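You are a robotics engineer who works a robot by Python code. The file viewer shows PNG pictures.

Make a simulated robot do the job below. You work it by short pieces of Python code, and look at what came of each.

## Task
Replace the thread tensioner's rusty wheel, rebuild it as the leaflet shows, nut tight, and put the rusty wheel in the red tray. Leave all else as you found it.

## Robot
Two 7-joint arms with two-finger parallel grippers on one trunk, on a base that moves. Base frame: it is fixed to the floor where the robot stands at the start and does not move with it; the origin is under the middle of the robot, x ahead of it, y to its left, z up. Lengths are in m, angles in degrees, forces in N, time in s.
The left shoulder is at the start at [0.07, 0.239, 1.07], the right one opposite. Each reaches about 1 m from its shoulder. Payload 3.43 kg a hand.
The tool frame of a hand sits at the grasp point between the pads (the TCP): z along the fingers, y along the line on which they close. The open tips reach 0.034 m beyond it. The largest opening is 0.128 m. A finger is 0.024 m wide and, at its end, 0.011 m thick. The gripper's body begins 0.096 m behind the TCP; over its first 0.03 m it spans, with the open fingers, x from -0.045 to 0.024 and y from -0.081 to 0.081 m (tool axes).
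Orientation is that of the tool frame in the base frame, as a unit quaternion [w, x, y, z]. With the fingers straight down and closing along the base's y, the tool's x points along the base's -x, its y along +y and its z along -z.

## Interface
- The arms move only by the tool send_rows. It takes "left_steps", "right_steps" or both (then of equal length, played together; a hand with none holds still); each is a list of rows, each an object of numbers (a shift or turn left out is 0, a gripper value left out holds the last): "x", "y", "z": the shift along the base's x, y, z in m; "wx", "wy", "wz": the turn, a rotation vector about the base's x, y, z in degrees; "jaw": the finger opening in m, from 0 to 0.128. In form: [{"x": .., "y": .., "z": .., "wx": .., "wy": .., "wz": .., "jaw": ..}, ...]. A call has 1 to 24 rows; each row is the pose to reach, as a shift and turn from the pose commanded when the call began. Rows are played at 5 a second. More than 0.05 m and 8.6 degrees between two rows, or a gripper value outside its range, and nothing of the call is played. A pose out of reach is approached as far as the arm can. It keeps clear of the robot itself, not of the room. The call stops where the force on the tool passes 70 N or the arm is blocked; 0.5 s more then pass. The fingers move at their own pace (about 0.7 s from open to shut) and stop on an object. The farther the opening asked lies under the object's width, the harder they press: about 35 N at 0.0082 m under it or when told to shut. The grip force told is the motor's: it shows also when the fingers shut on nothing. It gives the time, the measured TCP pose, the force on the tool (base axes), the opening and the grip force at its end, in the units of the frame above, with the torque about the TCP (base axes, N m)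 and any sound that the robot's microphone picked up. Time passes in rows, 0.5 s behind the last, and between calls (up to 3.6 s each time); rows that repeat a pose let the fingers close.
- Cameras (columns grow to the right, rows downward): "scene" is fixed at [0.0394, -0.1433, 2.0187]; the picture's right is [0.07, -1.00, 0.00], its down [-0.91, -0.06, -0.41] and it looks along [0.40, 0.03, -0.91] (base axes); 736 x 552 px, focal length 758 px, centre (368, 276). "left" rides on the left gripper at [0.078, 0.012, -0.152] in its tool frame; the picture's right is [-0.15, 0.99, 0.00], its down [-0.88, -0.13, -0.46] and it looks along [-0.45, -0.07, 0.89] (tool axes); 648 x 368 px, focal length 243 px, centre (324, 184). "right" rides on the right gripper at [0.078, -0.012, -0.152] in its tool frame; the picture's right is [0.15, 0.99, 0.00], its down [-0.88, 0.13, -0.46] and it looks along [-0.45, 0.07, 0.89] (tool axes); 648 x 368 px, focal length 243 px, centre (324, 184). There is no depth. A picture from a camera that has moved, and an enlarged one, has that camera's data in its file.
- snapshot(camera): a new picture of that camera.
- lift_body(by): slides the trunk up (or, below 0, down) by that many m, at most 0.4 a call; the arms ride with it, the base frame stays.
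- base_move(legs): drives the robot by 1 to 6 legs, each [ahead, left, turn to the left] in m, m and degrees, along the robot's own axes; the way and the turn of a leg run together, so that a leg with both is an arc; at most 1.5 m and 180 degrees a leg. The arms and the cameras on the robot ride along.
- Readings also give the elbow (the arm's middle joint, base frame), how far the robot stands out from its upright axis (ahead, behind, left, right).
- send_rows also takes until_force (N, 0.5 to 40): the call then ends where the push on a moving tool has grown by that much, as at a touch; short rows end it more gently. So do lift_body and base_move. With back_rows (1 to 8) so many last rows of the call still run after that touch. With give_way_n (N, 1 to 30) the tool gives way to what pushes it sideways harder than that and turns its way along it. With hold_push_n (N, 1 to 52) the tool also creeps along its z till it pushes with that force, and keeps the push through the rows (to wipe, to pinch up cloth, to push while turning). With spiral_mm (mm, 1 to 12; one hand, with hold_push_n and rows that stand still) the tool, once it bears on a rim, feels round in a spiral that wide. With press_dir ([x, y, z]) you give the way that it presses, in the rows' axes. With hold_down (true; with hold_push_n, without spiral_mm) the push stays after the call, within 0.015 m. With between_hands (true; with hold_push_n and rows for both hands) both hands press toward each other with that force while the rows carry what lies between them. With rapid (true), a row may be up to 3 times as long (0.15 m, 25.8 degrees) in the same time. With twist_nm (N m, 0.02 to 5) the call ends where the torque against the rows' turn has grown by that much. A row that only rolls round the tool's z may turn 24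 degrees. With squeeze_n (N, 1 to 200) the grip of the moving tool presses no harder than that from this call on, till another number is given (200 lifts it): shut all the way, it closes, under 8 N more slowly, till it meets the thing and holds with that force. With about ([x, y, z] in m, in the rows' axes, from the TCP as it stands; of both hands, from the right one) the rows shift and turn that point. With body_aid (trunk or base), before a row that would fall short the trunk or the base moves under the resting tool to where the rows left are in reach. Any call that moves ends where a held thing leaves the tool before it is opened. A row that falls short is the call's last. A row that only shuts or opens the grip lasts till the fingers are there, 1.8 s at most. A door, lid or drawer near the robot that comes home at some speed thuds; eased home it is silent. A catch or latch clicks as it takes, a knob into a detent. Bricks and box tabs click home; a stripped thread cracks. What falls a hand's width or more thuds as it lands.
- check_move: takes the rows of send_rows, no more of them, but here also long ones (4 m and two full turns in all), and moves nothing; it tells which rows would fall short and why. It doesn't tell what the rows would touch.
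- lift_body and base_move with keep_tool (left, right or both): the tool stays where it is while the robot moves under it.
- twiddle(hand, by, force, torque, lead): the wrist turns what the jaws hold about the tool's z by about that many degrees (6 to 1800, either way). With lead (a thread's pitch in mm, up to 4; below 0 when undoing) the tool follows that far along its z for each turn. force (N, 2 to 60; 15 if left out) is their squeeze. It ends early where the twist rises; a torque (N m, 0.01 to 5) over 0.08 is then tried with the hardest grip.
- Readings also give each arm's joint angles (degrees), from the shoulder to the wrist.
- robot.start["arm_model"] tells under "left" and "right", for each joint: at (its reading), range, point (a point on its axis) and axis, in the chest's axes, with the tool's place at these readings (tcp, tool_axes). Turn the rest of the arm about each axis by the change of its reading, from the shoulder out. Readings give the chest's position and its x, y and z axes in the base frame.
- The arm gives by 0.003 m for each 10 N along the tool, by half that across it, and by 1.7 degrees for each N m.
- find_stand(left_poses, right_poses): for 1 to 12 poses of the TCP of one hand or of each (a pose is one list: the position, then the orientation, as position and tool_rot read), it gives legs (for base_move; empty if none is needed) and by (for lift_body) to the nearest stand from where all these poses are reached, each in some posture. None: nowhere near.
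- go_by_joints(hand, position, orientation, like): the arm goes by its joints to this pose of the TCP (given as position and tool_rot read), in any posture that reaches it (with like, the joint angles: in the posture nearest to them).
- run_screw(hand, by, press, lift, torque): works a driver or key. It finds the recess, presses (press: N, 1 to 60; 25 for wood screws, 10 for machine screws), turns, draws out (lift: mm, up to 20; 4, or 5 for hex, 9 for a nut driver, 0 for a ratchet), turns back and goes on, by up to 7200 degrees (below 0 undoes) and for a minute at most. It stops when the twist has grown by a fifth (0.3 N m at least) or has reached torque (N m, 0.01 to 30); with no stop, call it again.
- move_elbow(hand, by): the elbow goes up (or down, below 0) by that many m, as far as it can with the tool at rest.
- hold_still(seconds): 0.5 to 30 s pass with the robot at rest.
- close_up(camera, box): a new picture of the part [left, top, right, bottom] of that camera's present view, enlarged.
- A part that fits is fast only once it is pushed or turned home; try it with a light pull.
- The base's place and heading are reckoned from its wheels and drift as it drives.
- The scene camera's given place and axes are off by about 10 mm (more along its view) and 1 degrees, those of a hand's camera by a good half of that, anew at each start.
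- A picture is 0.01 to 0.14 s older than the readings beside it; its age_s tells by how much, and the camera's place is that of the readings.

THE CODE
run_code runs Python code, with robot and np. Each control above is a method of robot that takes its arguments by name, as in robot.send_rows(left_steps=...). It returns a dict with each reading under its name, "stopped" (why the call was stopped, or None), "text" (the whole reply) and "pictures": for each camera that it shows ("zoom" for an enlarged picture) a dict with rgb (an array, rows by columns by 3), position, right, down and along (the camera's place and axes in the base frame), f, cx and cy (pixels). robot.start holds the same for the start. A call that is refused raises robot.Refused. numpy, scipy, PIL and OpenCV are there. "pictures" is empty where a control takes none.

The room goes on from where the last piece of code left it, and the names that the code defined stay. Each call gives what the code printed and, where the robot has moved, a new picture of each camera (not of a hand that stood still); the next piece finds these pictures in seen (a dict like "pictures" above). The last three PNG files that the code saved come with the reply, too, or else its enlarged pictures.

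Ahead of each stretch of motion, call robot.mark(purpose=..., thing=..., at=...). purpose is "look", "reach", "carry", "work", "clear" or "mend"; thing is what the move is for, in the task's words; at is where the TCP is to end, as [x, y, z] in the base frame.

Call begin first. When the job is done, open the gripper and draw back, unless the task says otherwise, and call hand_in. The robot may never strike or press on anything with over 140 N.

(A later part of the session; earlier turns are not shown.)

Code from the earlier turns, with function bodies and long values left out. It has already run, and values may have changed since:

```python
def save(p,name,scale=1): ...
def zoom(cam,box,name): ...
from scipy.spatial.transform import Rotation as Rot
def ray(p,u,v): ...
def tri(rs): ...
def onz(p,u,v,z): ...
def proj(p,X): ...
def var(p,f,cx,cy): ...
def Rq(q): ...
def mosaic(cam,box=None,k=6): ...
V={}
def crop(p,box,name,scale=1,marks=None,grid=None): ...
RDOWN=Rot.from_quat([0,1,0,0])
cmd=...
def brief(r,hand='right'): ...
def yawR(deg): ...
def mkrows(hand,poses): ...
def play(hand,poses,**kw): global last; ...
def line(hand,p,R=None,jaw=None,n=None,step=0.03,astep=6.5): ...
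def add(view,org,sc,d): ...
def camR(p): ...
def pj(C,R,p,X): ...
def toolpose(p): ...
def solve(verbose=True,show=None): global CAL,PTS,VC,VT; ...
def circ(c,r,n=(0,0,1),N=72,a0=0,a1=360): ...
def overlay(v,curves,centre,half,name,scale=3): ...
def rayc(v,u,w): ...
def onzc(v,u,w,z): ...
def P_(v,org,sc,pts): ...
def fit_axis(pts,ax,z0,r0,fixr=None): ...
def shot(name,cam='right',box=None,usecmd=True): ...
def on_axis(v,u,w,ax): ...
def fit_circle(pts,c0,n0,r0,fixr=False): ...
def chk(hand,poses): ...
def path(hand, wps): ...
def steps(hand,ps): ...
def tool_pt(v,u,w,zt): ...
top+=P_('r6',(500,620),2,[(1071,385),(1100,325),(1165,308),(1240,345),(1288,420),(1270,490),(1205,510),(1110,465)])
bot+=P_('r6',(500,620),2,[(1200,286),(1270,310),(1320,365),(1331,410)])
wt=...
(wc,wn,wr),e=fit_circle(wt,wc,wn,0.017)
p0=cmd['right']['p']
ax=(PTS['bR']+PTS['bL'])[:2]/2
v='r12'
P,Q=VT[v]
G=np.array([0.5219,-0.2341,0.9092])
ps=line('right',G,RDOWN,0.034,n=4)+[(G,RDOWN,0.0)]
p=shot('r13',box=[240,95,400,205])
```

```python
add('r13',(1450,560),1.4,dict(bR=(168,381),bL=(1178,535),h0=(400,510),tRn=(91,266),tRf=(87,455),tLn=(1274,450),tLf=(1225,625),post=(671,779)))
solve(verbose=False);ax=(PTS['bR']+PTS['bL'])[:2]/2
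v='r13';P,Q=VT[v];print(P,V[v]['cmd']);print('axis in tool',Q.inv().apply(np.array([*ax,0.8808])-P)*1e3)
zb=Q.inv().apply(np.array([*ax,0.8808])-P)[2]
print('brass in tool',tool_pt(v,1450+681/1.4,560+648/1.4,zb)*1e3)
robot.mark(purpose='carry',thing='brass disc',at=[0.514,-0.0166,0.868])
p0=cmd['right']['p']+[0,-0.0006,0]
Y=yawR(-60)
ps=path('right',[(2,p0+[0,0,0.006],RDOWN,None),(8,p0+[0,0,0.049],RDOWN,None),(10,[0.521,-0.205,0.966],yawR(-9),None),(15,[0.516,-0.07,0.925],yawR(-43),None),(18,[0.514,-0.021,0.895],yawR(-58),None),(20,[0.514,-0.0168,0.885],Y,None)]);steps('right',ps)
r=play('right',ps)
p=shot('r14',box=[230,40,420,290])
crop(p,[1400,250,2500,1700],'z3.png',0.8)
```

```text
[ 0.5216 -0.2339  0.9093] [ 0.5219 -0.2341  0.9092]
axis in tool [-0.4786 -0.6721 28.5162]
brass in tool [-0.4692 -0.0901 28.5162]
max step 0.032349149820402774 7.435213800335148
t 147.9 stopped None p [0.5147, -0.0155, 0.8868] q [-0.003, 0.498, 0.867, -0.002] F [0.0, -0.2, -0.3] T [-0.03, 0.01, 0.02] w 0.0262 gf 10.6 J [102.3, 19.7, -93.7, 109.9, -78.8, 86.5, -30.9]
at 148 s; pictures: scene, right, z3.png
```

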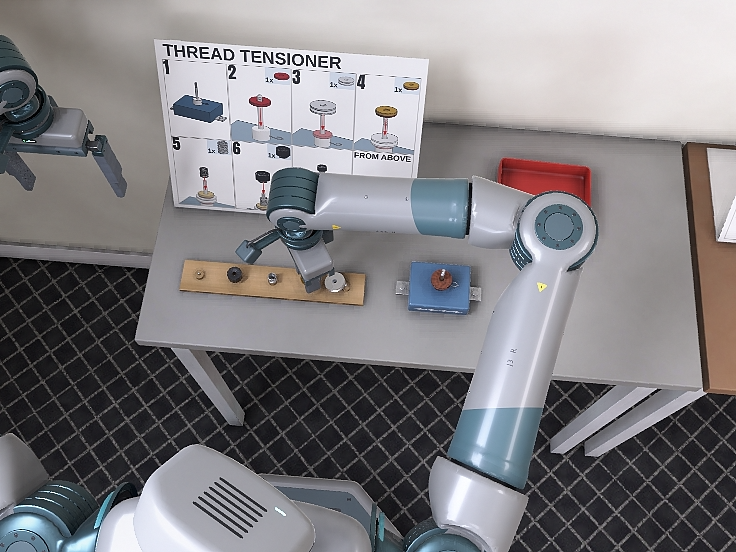

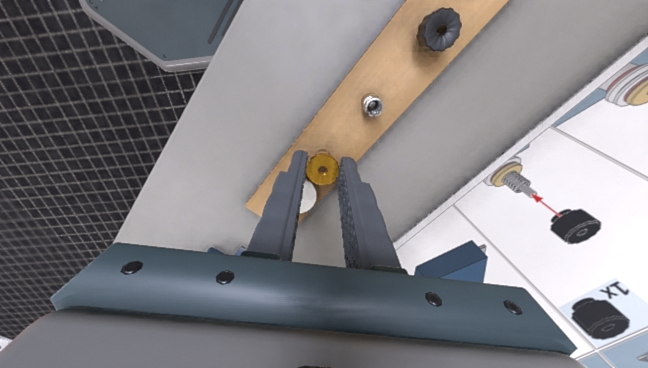

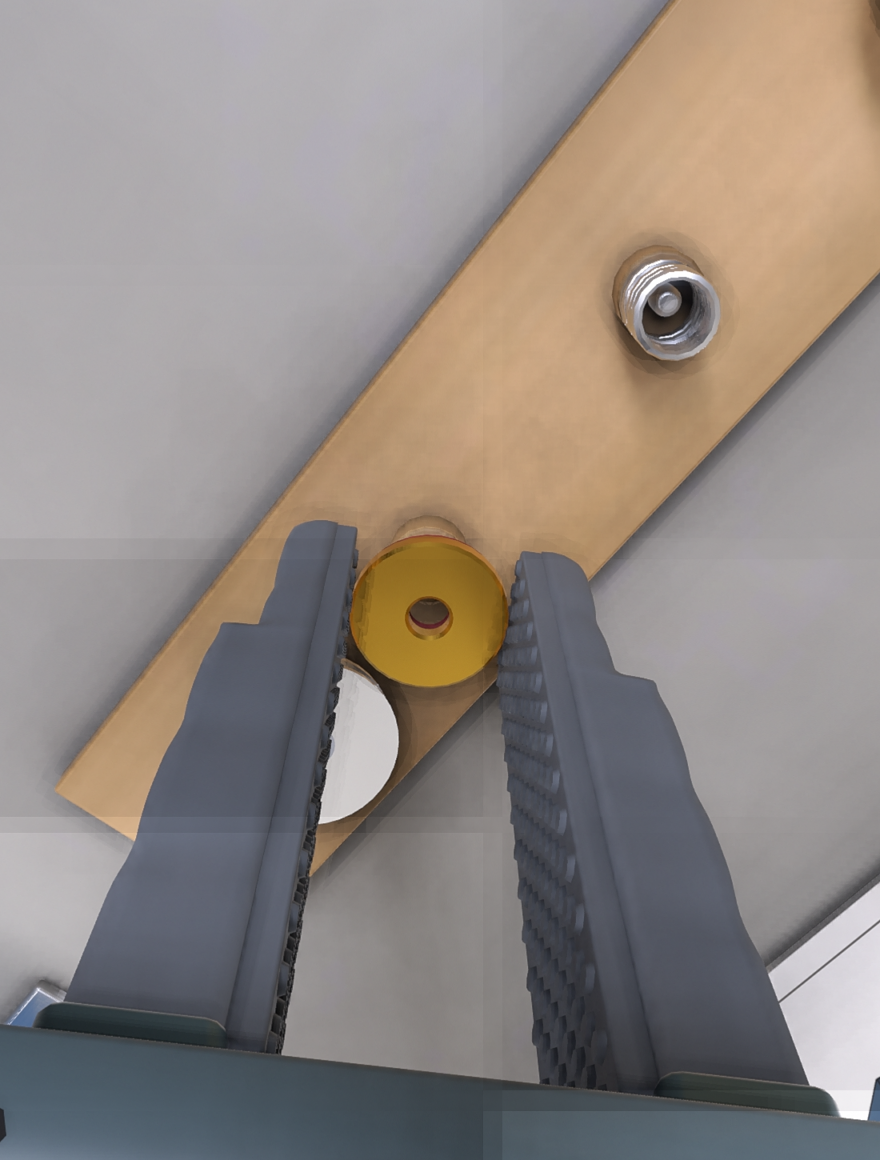

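```python
add('r14',(1400,250),0.8,dict(p3=(667.5,302),cN=(57,791)))
add('r1',(2500,760),2,dict(cN=(268,80)));add('r2',(2550,560),2,dict(cN=(118,303)));add('r5',(2250,1130),1.8,dict(cN=(387,55)));add('s0',(1060,1540),1.3,dict(cN=(1453,376)))
solve(verbose=False);v='r14';P,Q=VT[v];print(P,(Q*Y.inv()).as_rotvec(degrees=True),V[v]['cmd'],PTS['cN'])
c4=PTS['p4'][:2];print(fit_axis(top,c4,0.83,0.0075),fit_axis(bot,c4,0.822,0.0075))
bt=tool_pt(v,1400+429/0.8,250+617.5/0.8,zb);print('brass in tool',bt*1e3,'bottom',P+Q.apply(bt+[0,0,0.007]),'peg',PTS['p4'])
overlay(v,[circ([*c4,0.8257],0.0073),circ([*c4,0.8324],0.0075),P+Q.apply(circ(bt,0.0134)),P+Q.apply(circ(bt,0.004,N=24))],P+Q.apply(bt),(140,160),'z1.png',3.4)
overlay(v,[circ(PTS['p3'],0.0016,N=16)],PTS['p3'],(100,100),'z2.png',4)
```

```text
[ 0.5139 -0.016   0.8861] [0.0223 0.3921 0.2616] [ 0.514  -0.0168  0.885 ] [ 0.4852 -0.1092  0.8255]
(array([0.8321, 0.0075]), np.float64(0.19314067061177118)) (array([0.8255, 0.0073]), np.float64(0.15425587514769967))
brass in tool [-0.3344 -0.1426 28.5162] bottom [ 0.5137 -0.0164  0.8506] peg [ 0.5138 -0.0164  0.8382]
z1.png r14 origin [1796, 861] scale 3.4
z2.png r14 origin [2134, 527] scale 4
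at 148 s; pictures: z1.png, z2.png
```

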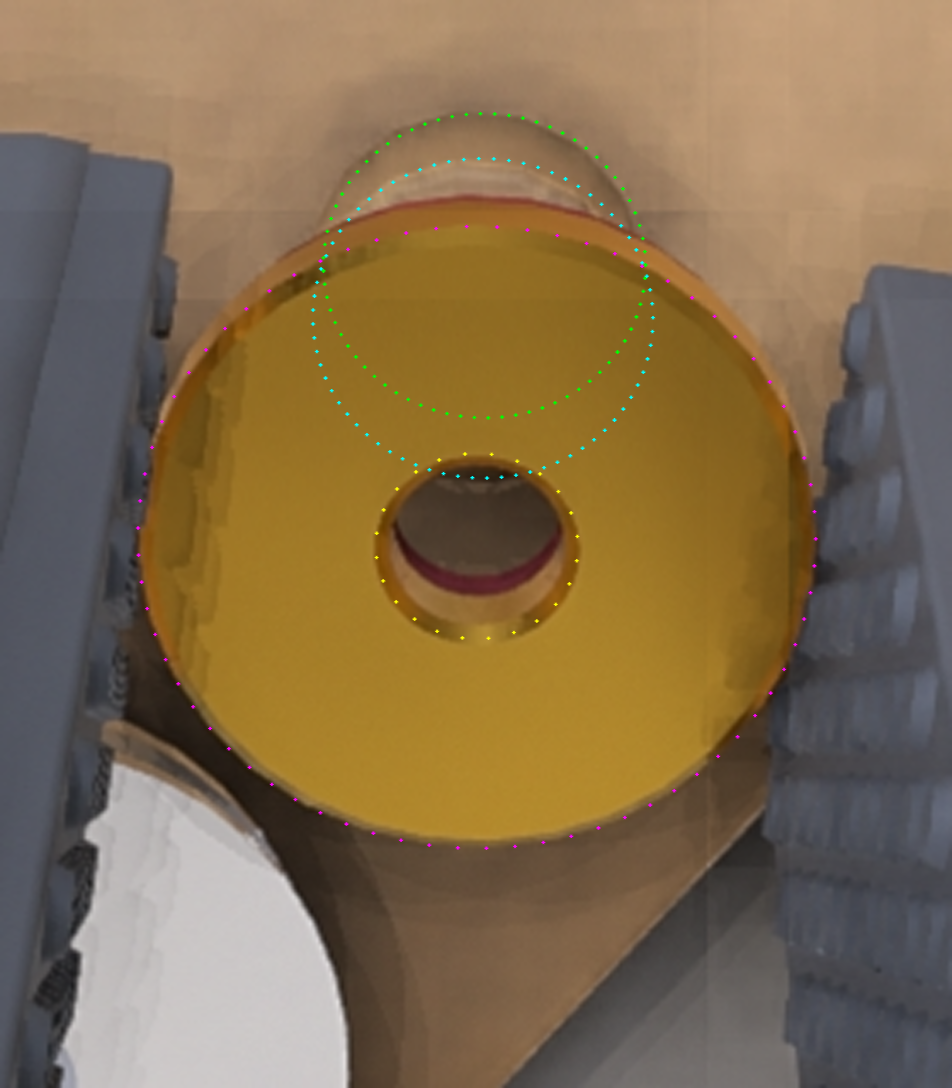

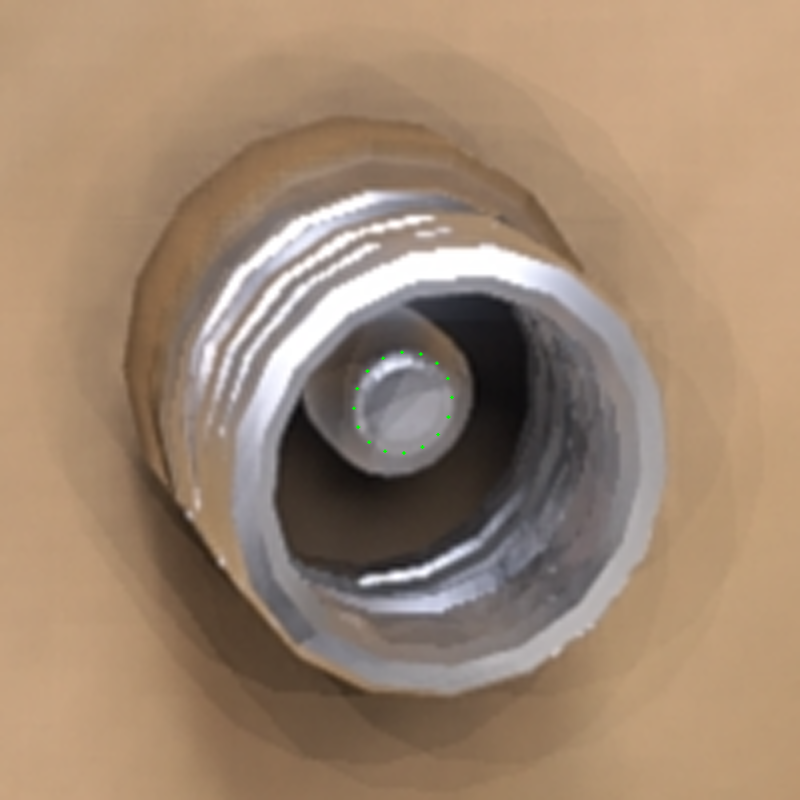

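```python
xy=np.array([0.514,-0.0168])
ps=[([*xy,z],Y,None) for z in (0.881,0.876,0.872,0.869,0.8675,0.8665)]
r=play('right',ps,until_force=3.0)
p=shot('r15',box=[270,90,400,205],usecmd=r['stopped'] is None)
crop(p,[1700,560,2400,1230],'z3.png',1.4);print(toolpose(p)[0])
```

```text
t 149.7 stopped stopped in row 6 (right hand): the force on the tool changed by as much as was asked; the commanded pose now lies on the row's line, as far along as the tool got p [0.5139, -0.0174, 0.8687] q [-0.003, 0.498, 0.867, -0.002] F [1.1, -1.1, -0.2] T [-0.03, -0.02, 0.03] w 0.0262 gf 10.5 J [100.9, 19.8, -94.6, 110.3, -80.6, 85.6, -30.5]
[ 0.514  -0.0161  0.8679]
at 150 s; pictures: scene, right, z3.png
```

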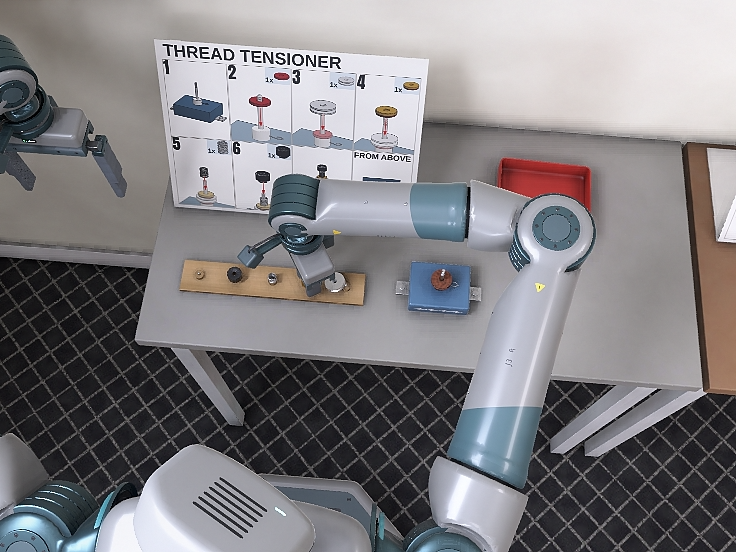

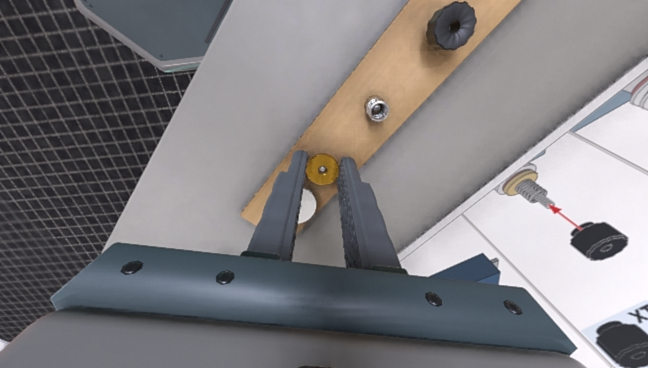

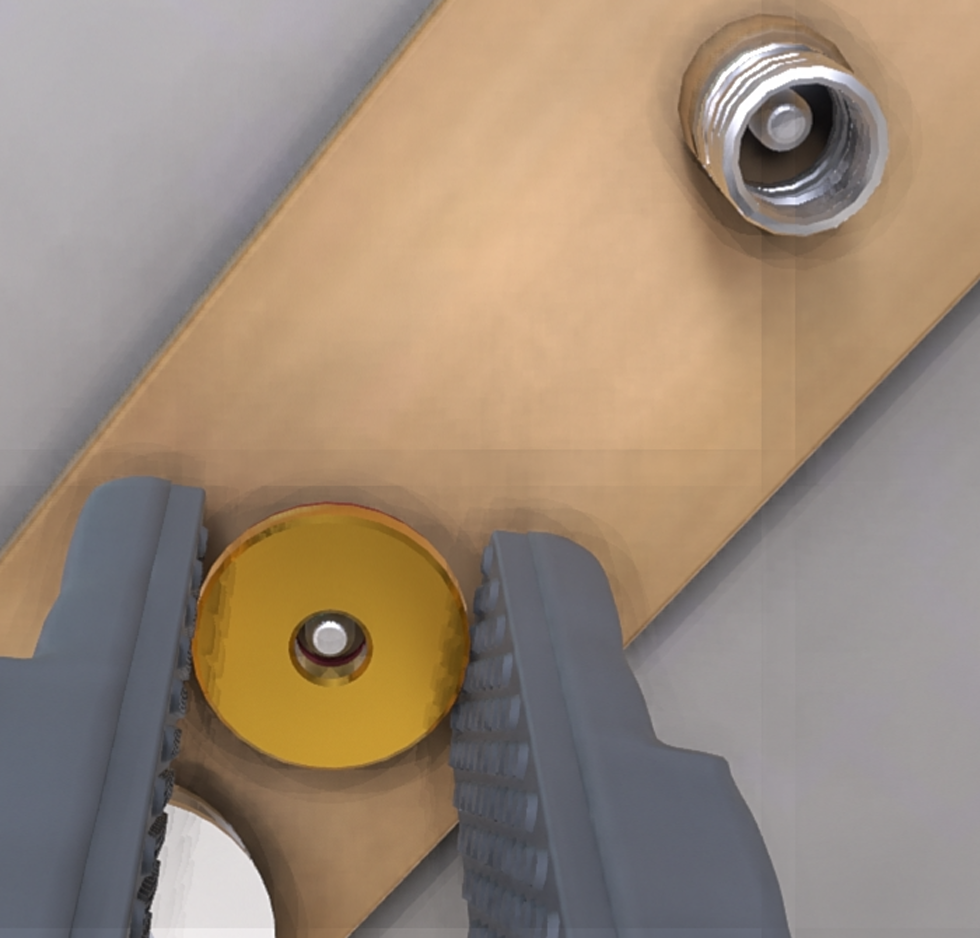

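```python
add('r15',(1700,560),1.4,dict(p3=(787,125),p4=(329,637)))
cmd['right'].update(p=np.array([0.514,-0.0168,0.8676]),R=Y,jaw=0.0262)
robot.mark(purpose='clear',thing='brass disc',at=[0.514,-0.017,0.90])
p0=cmd['right']['p']
r=play('right',[(p0,Y,0.032),(p0,Y,0.036),(p0+[0,0,0.005],Y,0.036),(p0+[0,0,0.016],Y,0.038),(p0+[0,-0.003,0.034],Y,0.040)])
robot.mark(purpose='reach',thing='rusty wheel',at=[0.5222,-0.2347,0.899])
ps=path('right',[(3,[0.516,-0.07,0.94],Y,0.044),(6,[0.521,-0.18,0.962],Y,0.047),(9,[0.5224,-0.2335,0.954],Y,0.047),(11,[0.5224,-0.2348,0.933],Y,0.047),(14,[0.5224,-0.2348,0.913],Y,0.047)]);steps('right',ps)
r=play('right',ps)
p=shot('r16',box=[250,70,400,230])
crop(p,[1500,450,2400,1380],'z1.png',1.2)
```

```text
t 151.7 stopped None p [0.5137, -0.0197, 0.9047] q [0.0, 0.497, 0.868, -0.002] F [-0.1, 0.1, -0.5] T [-0.01, -0.02, -0.01] w 0.0404 gf 0.0 J [103.5, 20.1, -92.4, 109.8, -77.5, 87.9, -31.2]
max step 0.04341683410917951 0.0
t 155.5 stopped None p [0.5221, -0.2351, 0.9146] q [0.0, 0.5, 0.866, 0.0] F [0.2, -0.3, -0.4] T [0.0, 0.02, 0.01] w 0.0462 gf 0.0 J [104.0, 48.4, -91.9, 117.7, -77.9, 93.1, -50.5]
at 156 s; pictures: scene, right, z1.png
```

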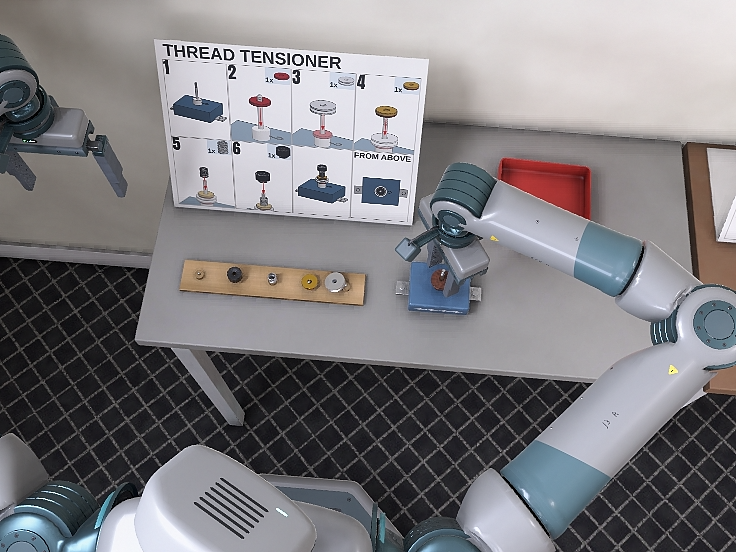

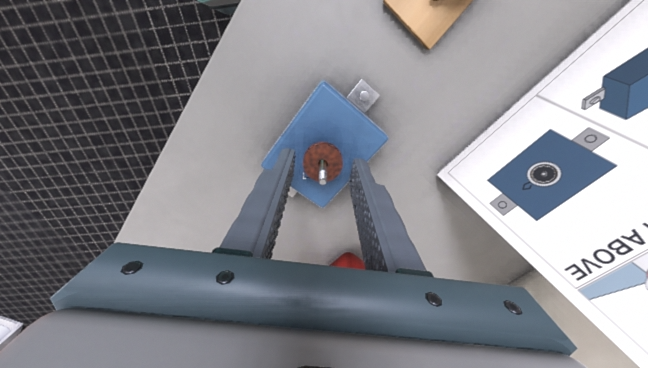

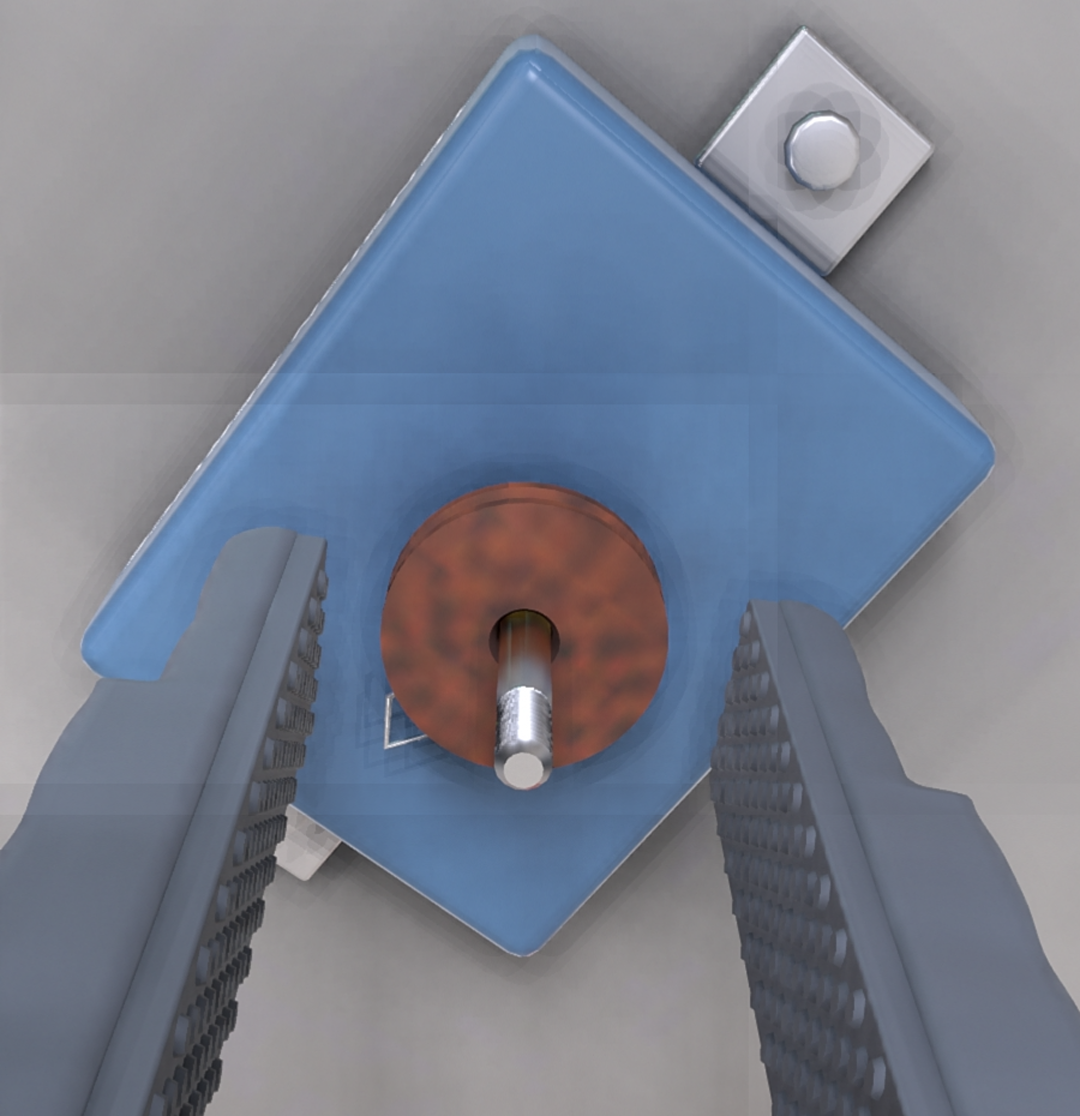

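```python
add('r16',(1500,450),1.2,dict(bL=(823,151),tLn=(804,26),tLf=(934,149),tRf=(304,881),h0=(386,747),hn=(389,697),post=(523,770)))
solve(show=['post','p3','p4','p5']);ax=(PTS['bR']+PTS['bL'])[:2]/2
v='r16';P,Q=VT[v];print('axis in tool',Q.inv().apply(np.array([*ax,0.87])-P)*1e3,'base shift',(np.array([*ax,0.87])-(P+Q.apply([0,0,P[2]-0.87])))*1e3)
print('wheel top',fit_axis(P_(v,(1500,450),1.2,[(380,635),(425,540),(524,501),(625,542),(668,635),(625,733),(425,735)]),ax,0.87,0.017))
print('wheel hole',fit_axis(P_(v,(1500,450),1.2,[(489,640),(524,608),(560,640)]),ax,0.87,0.004))
```

```text
cam t mm [ 1.5888 -0.6891  0.811 ] [0.1902 0.3255 0.6442] rot deg [ 0.187  -0.0455 -0.0942] [0.0878 0.0475 0.0545]
scene [ 2.9426  1.5417 -6.0444] [-1.2568  0.1959 -0.83  ] fw [-0.305   0.7716  0.2135 -0.4034 -0.333 ]
r0 [ 0.3607 -0.3787  1.0068] [ 0.0481  0.0836 -0.0329] cmd None
r1 [ 0.4989 -0.2643  0.9961] [ 0.1402 -0.2213 -0.0244] cmd [ 0.5   -0.265  0.995]
r10 [0.515  0.0461 0.8855] [-0.114   0.1163  0.1119] cmd [0.515  0.0455 0.886 ]
r12 [ 0.5234 -0.236   0.9196] [-0.1663  0.2181  0.1084] cmd [ 0.523  -0.2353  0.92  ]
r13 [ 0.5217 -0.2339  0.9093] [-0.2661  0.2066  0.1072] cmd [ 0.5219 -0.2341  0.9092]
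r14 [ 0.5138 -0.0161  0.8861] [ -0.1864   0.3691 -59.7521] cmd [ 0.514  -0.0168  0.885 ]
r15 [ 0.514  -0.0164  0.8683] [ -0.237    0.3972 -59.6002] cmd None
r16 [ 0.5225 -0.2352  0.914 ] [  0.0306   0.0127 -60.0462] cmd [ 0.5224 -0.2348  0.913 ]
r2 [ 0.5228 -0.2344  0.959 ] [ 0.1408  0.0957 -0.0477] cmd [ 0.524  -0.2345  0.958 ]
r3 [ 0.5221 -0.2341  0.9338] [-0.083   0.1087 -0.0189] cmd [ 0.5231 -0.2349  0.933 ]
r4 [ 0.5217 -0.2346  0.9357] [ 0.173   0.5184 -0.338 ] cmd None
r5 [ 0.5217 -0.2349  0.943 ] [ 0.0018  1.2134 39.3788] cmd None
r6 [0.5153 0.1065 0.8846] [0.0262 0.126  0.0635] cmd [0.5152 0.106  0.884 ]
r7 [0.5132 0.1077 0.87  ] [0.0181 0.1912 0.0829] cmd None
r8 [ 0.5215 -0.2344  0.9533] [-0.1619 -0.0286  0.0786] cmd [ 0.5228 -0.2352  0.953 ]
r9 [ 0.5231 -0.2344  0.9174] [-0.1987  0.3111  0.1067] cmd [ 0.5231 -0.2353  0.917 ]
p3 [0.5141 0.0456 0.8384] [0.3221 0.2681 0.6464]
p4 [ 0.5135 -0.0164  0.8385] [0.2947 0.2343 0.6398]
p5 [ 0.5131 -0.0785  0.8385] [0.28   0.2181 0.6406]
post [ 0.5221 -0.2347  0.9085] [0.3053 0.2024 0.7018]
rms 0.5997096675914885 max 2.619568957120748 ('r16', 'tLf', 2278.3333333333335, 574.1666666666666) fingers [-0.1  0.5 -1.   0.2  0.3 -0.6 -0.1  1.8  1.5  1.2 -1.6 -3.6 -0.1 -1.2
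 -0.5  0.5  0.5  0.8 -0.3 -0.9  1.   0.8  0.4 -0.7]
axis in tool [ 0.5998 -0.1066 43.9862] base shift [-0.3918  0.4664 -0.    ]
wheel top (array([0.8746, 0.017 ]), np.float64(0.1591582263235239))
wheel hole (array([0.8744, 0.0042]), np.float64(0.08746618289536226))
at 156 s; pictures: none, as the robot has not moved
```

```python
G=np.array([0.5221,-0.2344,0.8982])
ps=line('right',G,Y,0.042,n=4)+[(G,Y,0.0)]
r=play('right',ps,squeeze_n=15)
if 0.030<r['right_grip_width']<0.036:
    robot.mark(purpose='carry',thing='rusty wheel',at=[0.70,-0.405,0.86])
    r=play('right',line('right',G+[0,0,0.033],Y,None,n=7))
p=shot('r17',box=[250,70,400,230])
crop(p,[1500,450,2400,1380],'z1.png',1.2)
```

```text
t 157.5 stopped None p [0.5218, -0.2335, 0.9] q [-0.002, 0.501, 0.865, -0.002] F [0.6, 0.3, -0.2] T [0.0, 0.01, -0.03] w 0.0322 gf 13.1 J [102.5, 48.3, -92.4, 118.0, -79.3, 92.3, -50.2]
t 159.3 stopped None p [0.5219, -0.2335, 0.9331] q [-0.002, 0.501, 0.865, -0.002] F [-1.1, 0.1, 0.1] T [-0.02, -0.01, 0.05] w 0.0322 gf 13.1 J [105.1, 47.9, -90.5, 116.7, -76.0, 95.1, -50.5]
at 159 s; pictures: scene, right, z1.png
```

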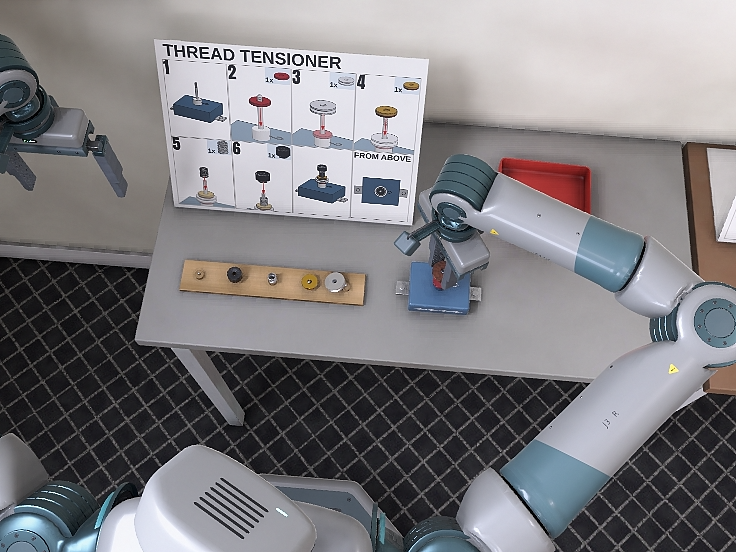

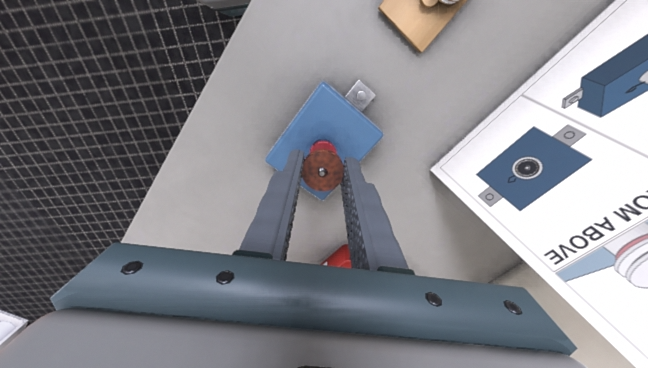

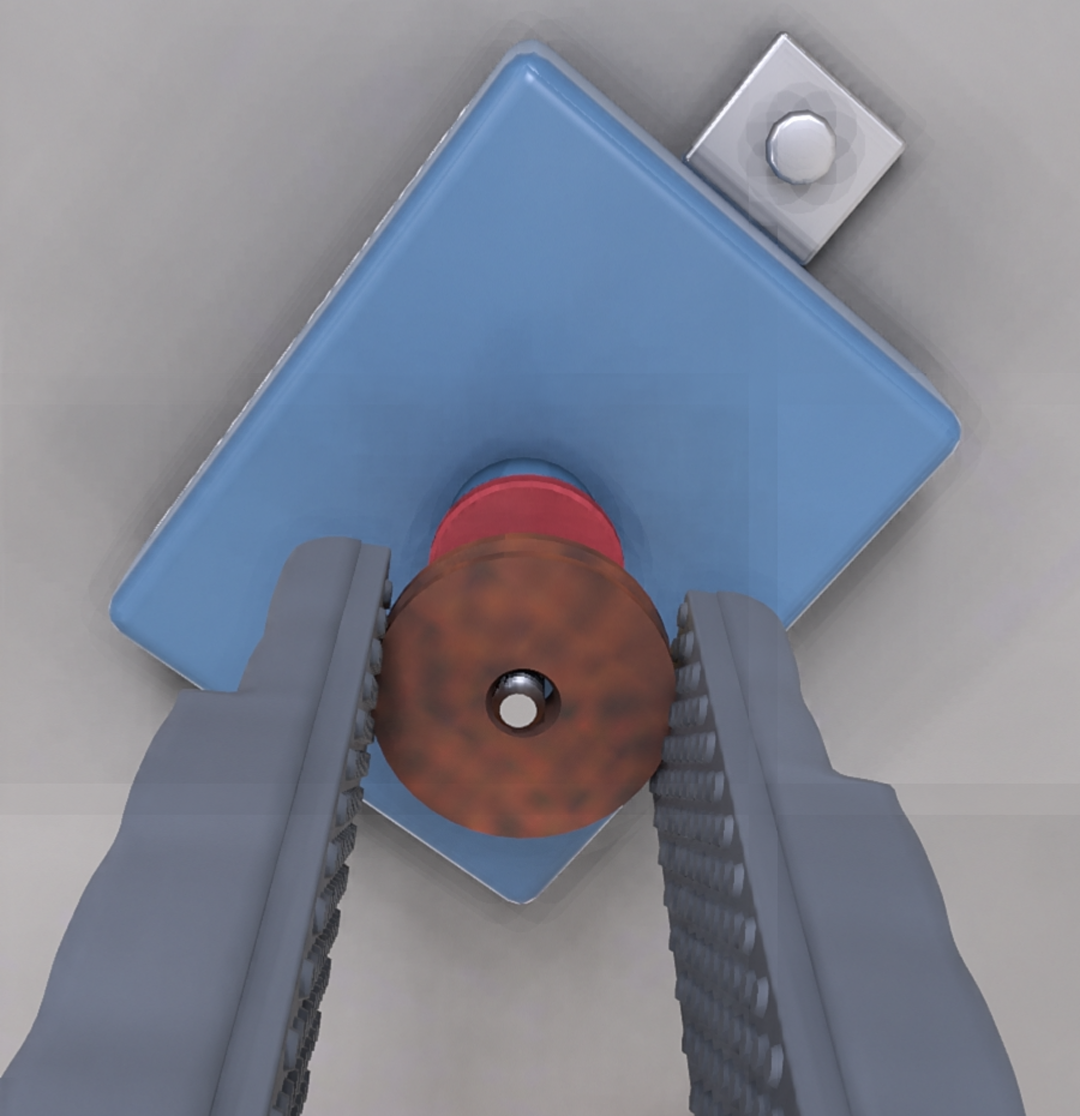

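```python
add('r17',(1500,450),1.2,dict(bL=(802,148),tLn=(783,33),tLf=(905,145),post=(518,711)))
solve(verbose=False);ax=(PTS['bR']+PTS['bL'])[:2]/2
print('felt top',fit_axis(P_('r17',(1500,450),1.2,[(431,555),(460,508),(525,483),(590,508),(622,558)]),ax,0.866,0.013))
crop(V['s0'],[2900,900,3620,1500],'z1.png',1.4)
crop(V['r5'],[0,60,1250,1400],'z2.png',0.7)
```

```text
felt top (array([0.8661, 0.0128]), np.float64(0.2745800330207304))
at 159 s; pictures: z1.png, z2.png
```

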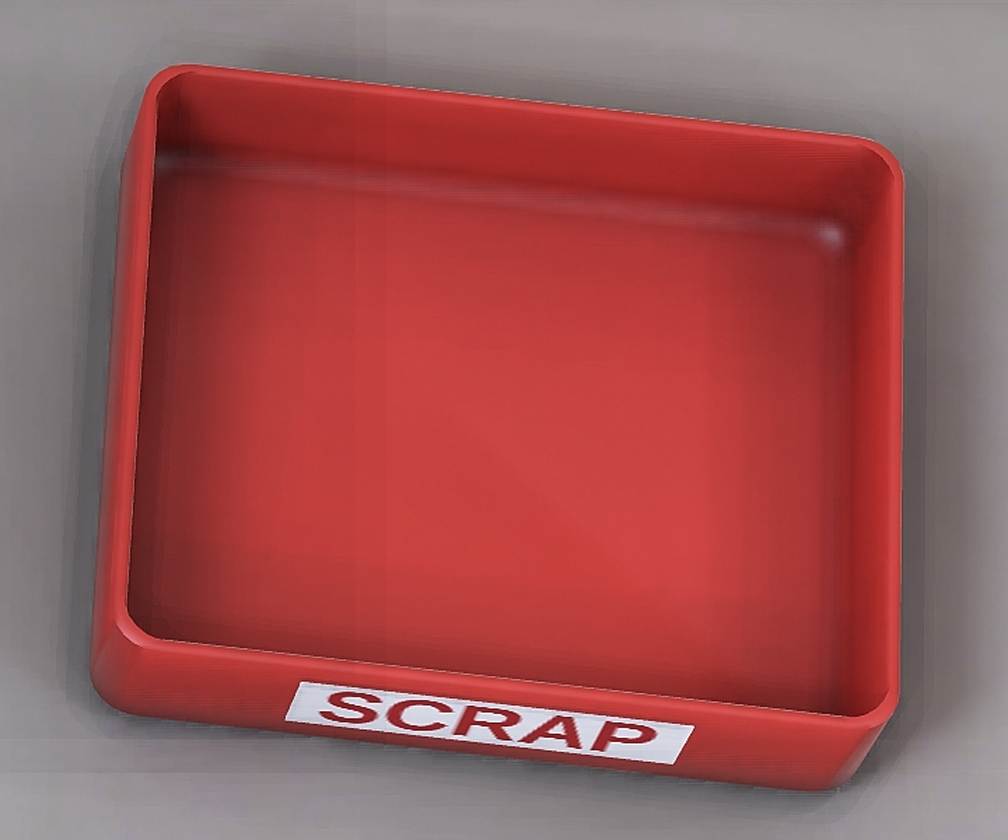

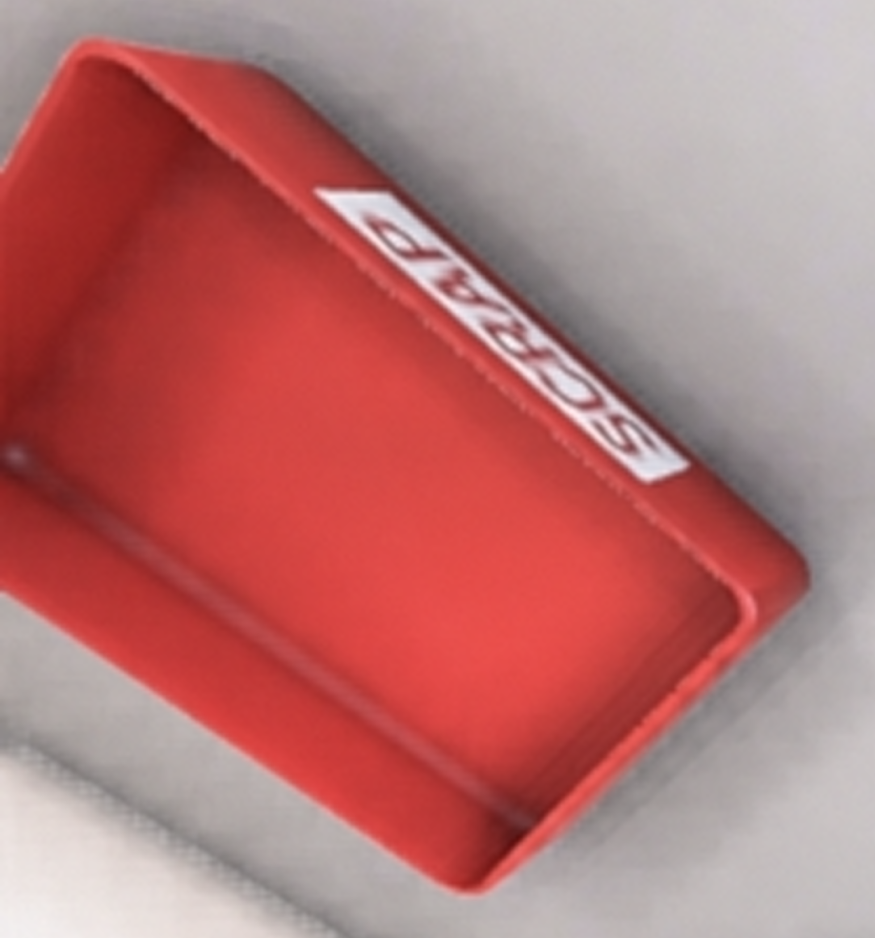

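```python
for a,b in [((122,632),(750,615)),((886,714),(85,46)),((160,76),(470,890))]:
    print(tri([rayc('s0',2900+a[0]/1.4,900+a[1]/1.4),rayc('r5',b[0]/0.7,60+b[1]/0.7)]))
p0=cmd['right']['p']
ps=path('right',[(3,p0+[0,0,0.024],Y,None),(5,[0.540,-0.252,0.968],Y,None),(10,[0.660,-0.372,0.945],Y,None),(13,[0.692,-0.402,0.905],Y,None),(16,[0.694,-0.404,0.868],Y,None)]);steps('right',ps)
chk('right',ps+[([0.694,-0.404,0.854],Y,None)])
```

```text
(array([ 0.6327, -0.3273,  0.8629]), [np.float64(0.0005474113053183682), np.float64(0.0005474113053182671)])
(array([ 0.6306, -0.4817,  0.8568]), [np.float64(0.000705512632777182), np.float64(0.0007055126327770716)])
(array([ 0.7703, -0.3356,  0.852 ]), [np.float64(0.0006204524290485901), np.float64(0.0006204524290487164)])
max step 0.04167416090521794 0.0
every row is in reach
at 159 s; pictures: scene
```

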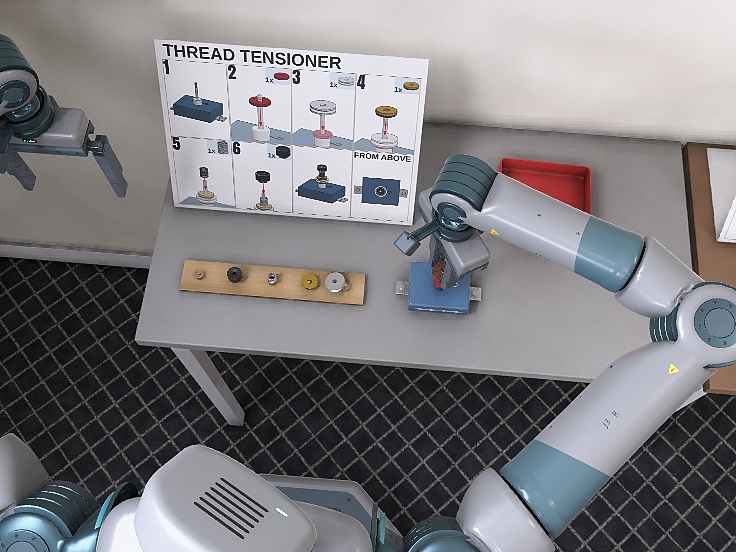

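```python
r=play('right',ps)
xy=[0.694,-0.404]
r=play('right',[([*xy,z],Y,None) for z in (0.864,0.860,0.858,0.856,0.854,0.852)],until_force=2.5)
```

```text
t 163.0 stopped None p [0.6928, -0.4037, 0.8699] q [-0.002, 0.501, 0.865, -0.002] F [-0.4, 0.1, -0.5] T [-0.02, -0.01, 0.0] w 0.0322 gf 13.1 J [97.0, 47.9, -93.2, 76.5, -85.9, 93.0, -91.4]
t 164.9 stopped stopped in row 6 (right hand): the force on the tool changed by as much as was asked; the commanded pose now lies on the row's line, as far along as the tool got p [0.6942, -0.4035, 0.8595] q [-0.002, 0.501, 0.865, -0.001] F [0.3, 0.4, 0.9] T [0.05, -0.03, -0.01] w 0.0322 gf 13.4 J [95.9, 48.0, -93.2, 76.6, -86.4, 92.1, -91.3]
at 165 s; pictures: scene, right
```

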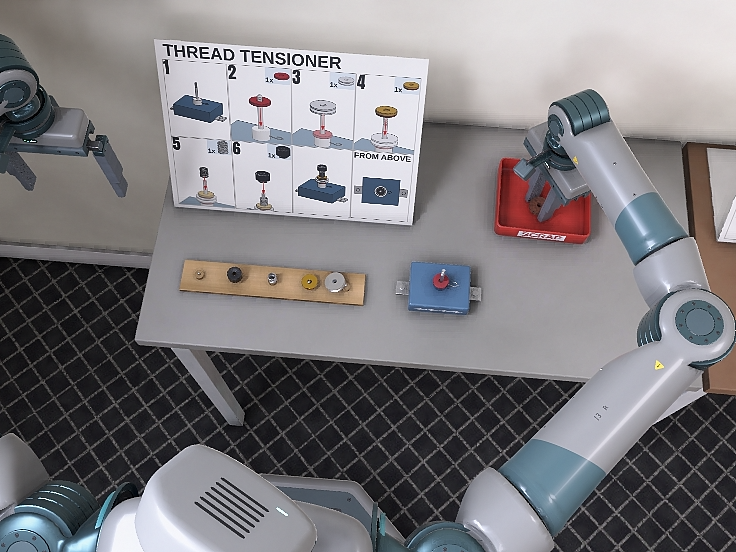

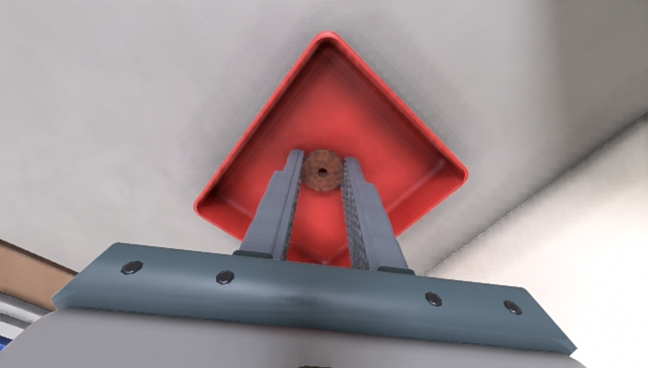

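```python
(wc,wn,wr),e=fit_circle(wt,wc,wn,0.017);print(wc,wn,wr,e)
az=np.degrees(np.arctan2(wn[1],wn[0]));tilt=np.arccos(wn[2])
axis=np.cross([0,0,1],wn);axis/=np.linalg.norm(axis)
def RW_(f,yaw): return Rot.from_rotvec(axis*tilt*f)*yawR(yaw)
yw=az-180;RW=RW_(1,yw);print(yw,RW.apply([0,0,1]),RW.apply([0,1,0]))
GW=wc+wn*0.026;HW=GW+wn*0.016
cmd['right'].update(p=np.array([0.694,-0.404,0.8588]),R=Y,jaw=0.0322)
p0=cmd['right']['p']
ps1=[(p0,Y,0.039),(p0,Y,0.044),(p0+[0,0,0.008],Y,0.046),(p0+[0,0,0.030],Y,0.048),(p0+[-0.003,0.003,0.060],Y,0.048)]
sv=dict(cmd['right']);cmd['right'].update(p=ps1[-1][0],jaw=0.048)
ps2=path('right',[(3,[0.655,-0.365,0.962],yawR(-67),0.048),(7,[0.575,-0.27,0.975],RW_(0.1,-84),0.048),(11,[0.535,-0.135,0.962],RW_(0.55,-102),0.048),(15,HW+wn*0.035,RW,0.048),(18,HW,RW,0.048)]);steps('right',ps2)
cmd['right'].update(sv)
chk('right',ps1+ps2+[(GW,RW,0.048)])
```

```text
[ 0.5185 -0.0586  0.8376] [0.0985 0.25   0.9632] 0.016962898516433966 0.3213785740422834
-111.50210557025949 [-0.0985 -0.25   -0.9632] [ 0.9304 -0.3665 -0.    ]
max step 0.03790682466047761 5.2744980433142015
every row is in reach
at 165 s; pictures: scene
```

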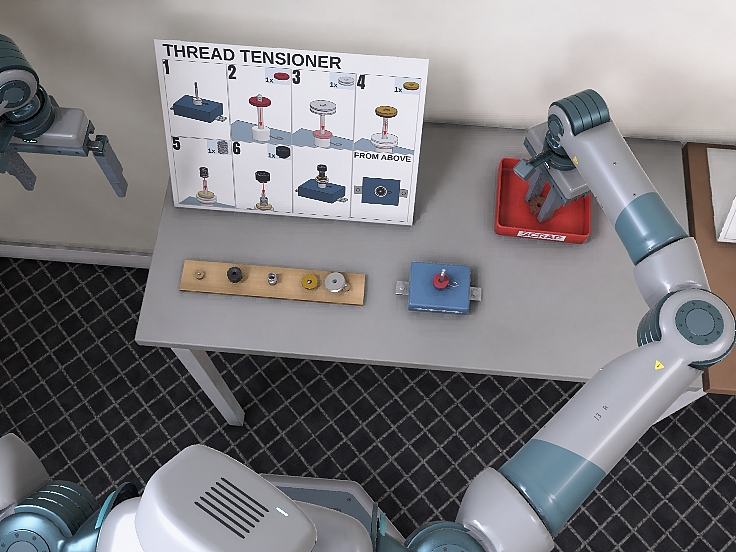

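```python
robot.mark(purpose='clear',thing='rusty wheel',at=[0.691,-0.401,0.919])
r=play('right',ps1)
robot.mark(purpose='reach',thing='new wheel',at=[float(x) for x in GW])
r=play('right',ps2)
p=shot('r18',box=[250,20,400,230])
crop(p,[1500,120,2400,1380],'z1.png',0.9)
```

```text
t 166.7 stopped None p [0.6917, -0.4009, 0.9166] q [-0.003, 0.501, 0.865, -0.002] F [0.3, 0.2, 0.1] T [-0.02, 0.02, 0.0] w 0.0484 gf 0.1 J [100.3, 47.2, -91.5, 75.5, -84.6, 97.7, -91.3]
t 170.8 stopped None p [0.5225, -0.0469, 0.8764] q [0.076, 0.818, 0.56, -0.111] F [-0.2, 0.0, -0.2] T [0.0, 0.0, -0.02] w 0.0484 gf 0.1 J [104.3, 15.0, -100.1, 102.4, -73.6, 95.8, 16.3]
at 171 s; pictures: scene, right, z1.png
```

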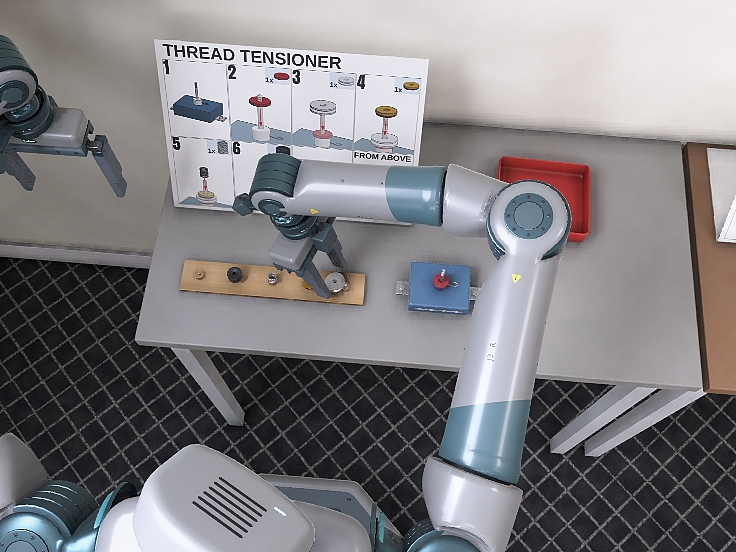

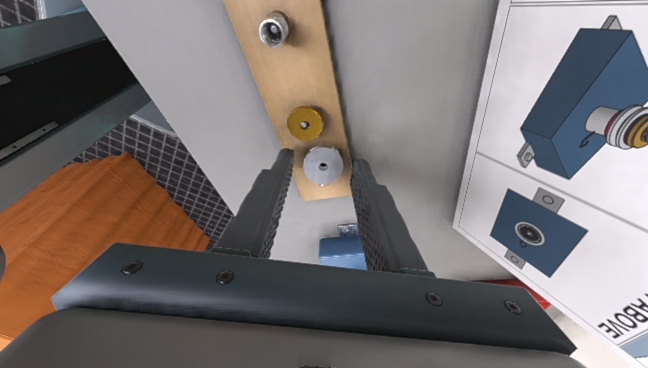

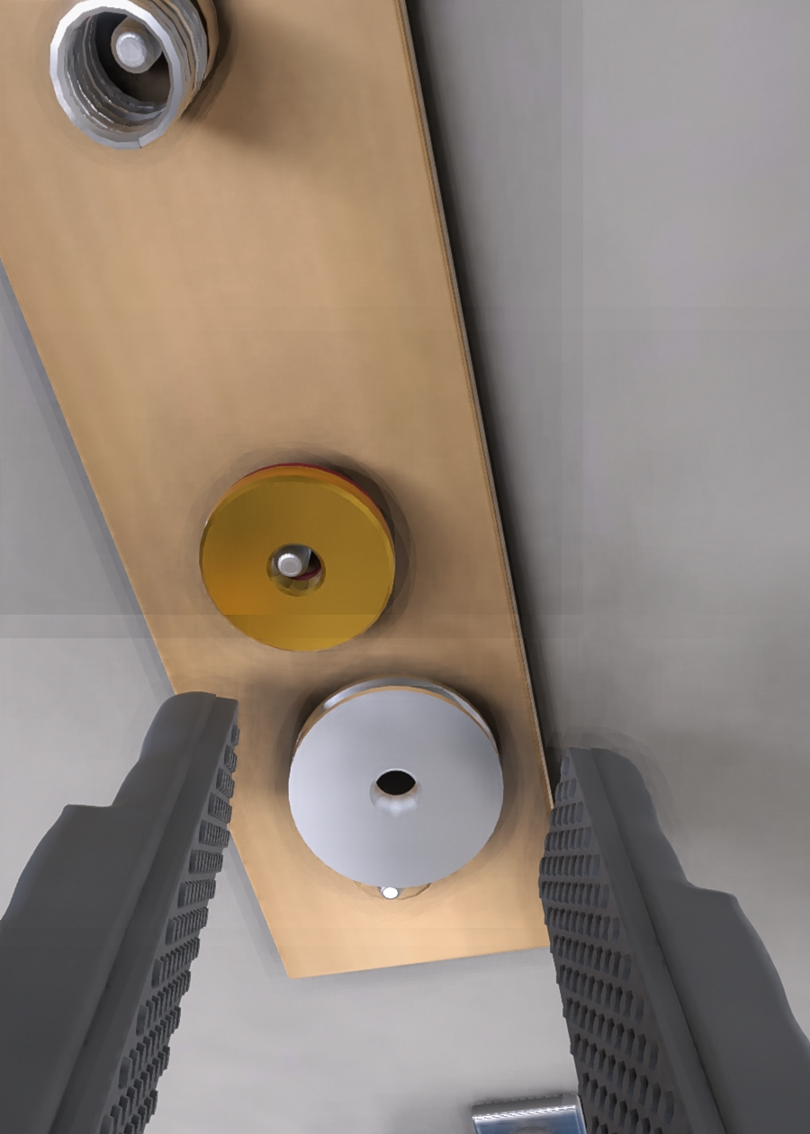

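```python
o=(1500,120)
add('r18',o,0.9,dict(p3=(130,48),p4=(289,565),p5=(390,892)))
solve(verbose=False);v='r18';P,Q=VT[v];print(P,V[v]['cmd'],(Q*RW.inv()).as_rotvec(degrees=True))
c=pj(*VC[v],V[v],wc)
overlay(v,[circ(wc,0.017,wn),circ(wc,0.0042,wn,N=24),circ(wc-wn*0.008,0.017,wn),circ(PTS['p5'],0.0016,N=12)],wc,(150,150),'z1.png',3.4)
print('wheel in tool',Q.inv().apply(wc-P)*1e3,Q.inv().apply(wn))
```

```text
[ 0.5225 -0.0472  0.876 ] [ 0.5227 -0.0481  0.8781] [ 0.144  -0.0027  0.3099]
z1.png r18 origin [1789, 846] scale 3.4
wheel in tool [-1.3906  0.4499 40.1789] [ 0.0024  0.0006 -1.    ]
at 171 s; pictures: z1.png
```

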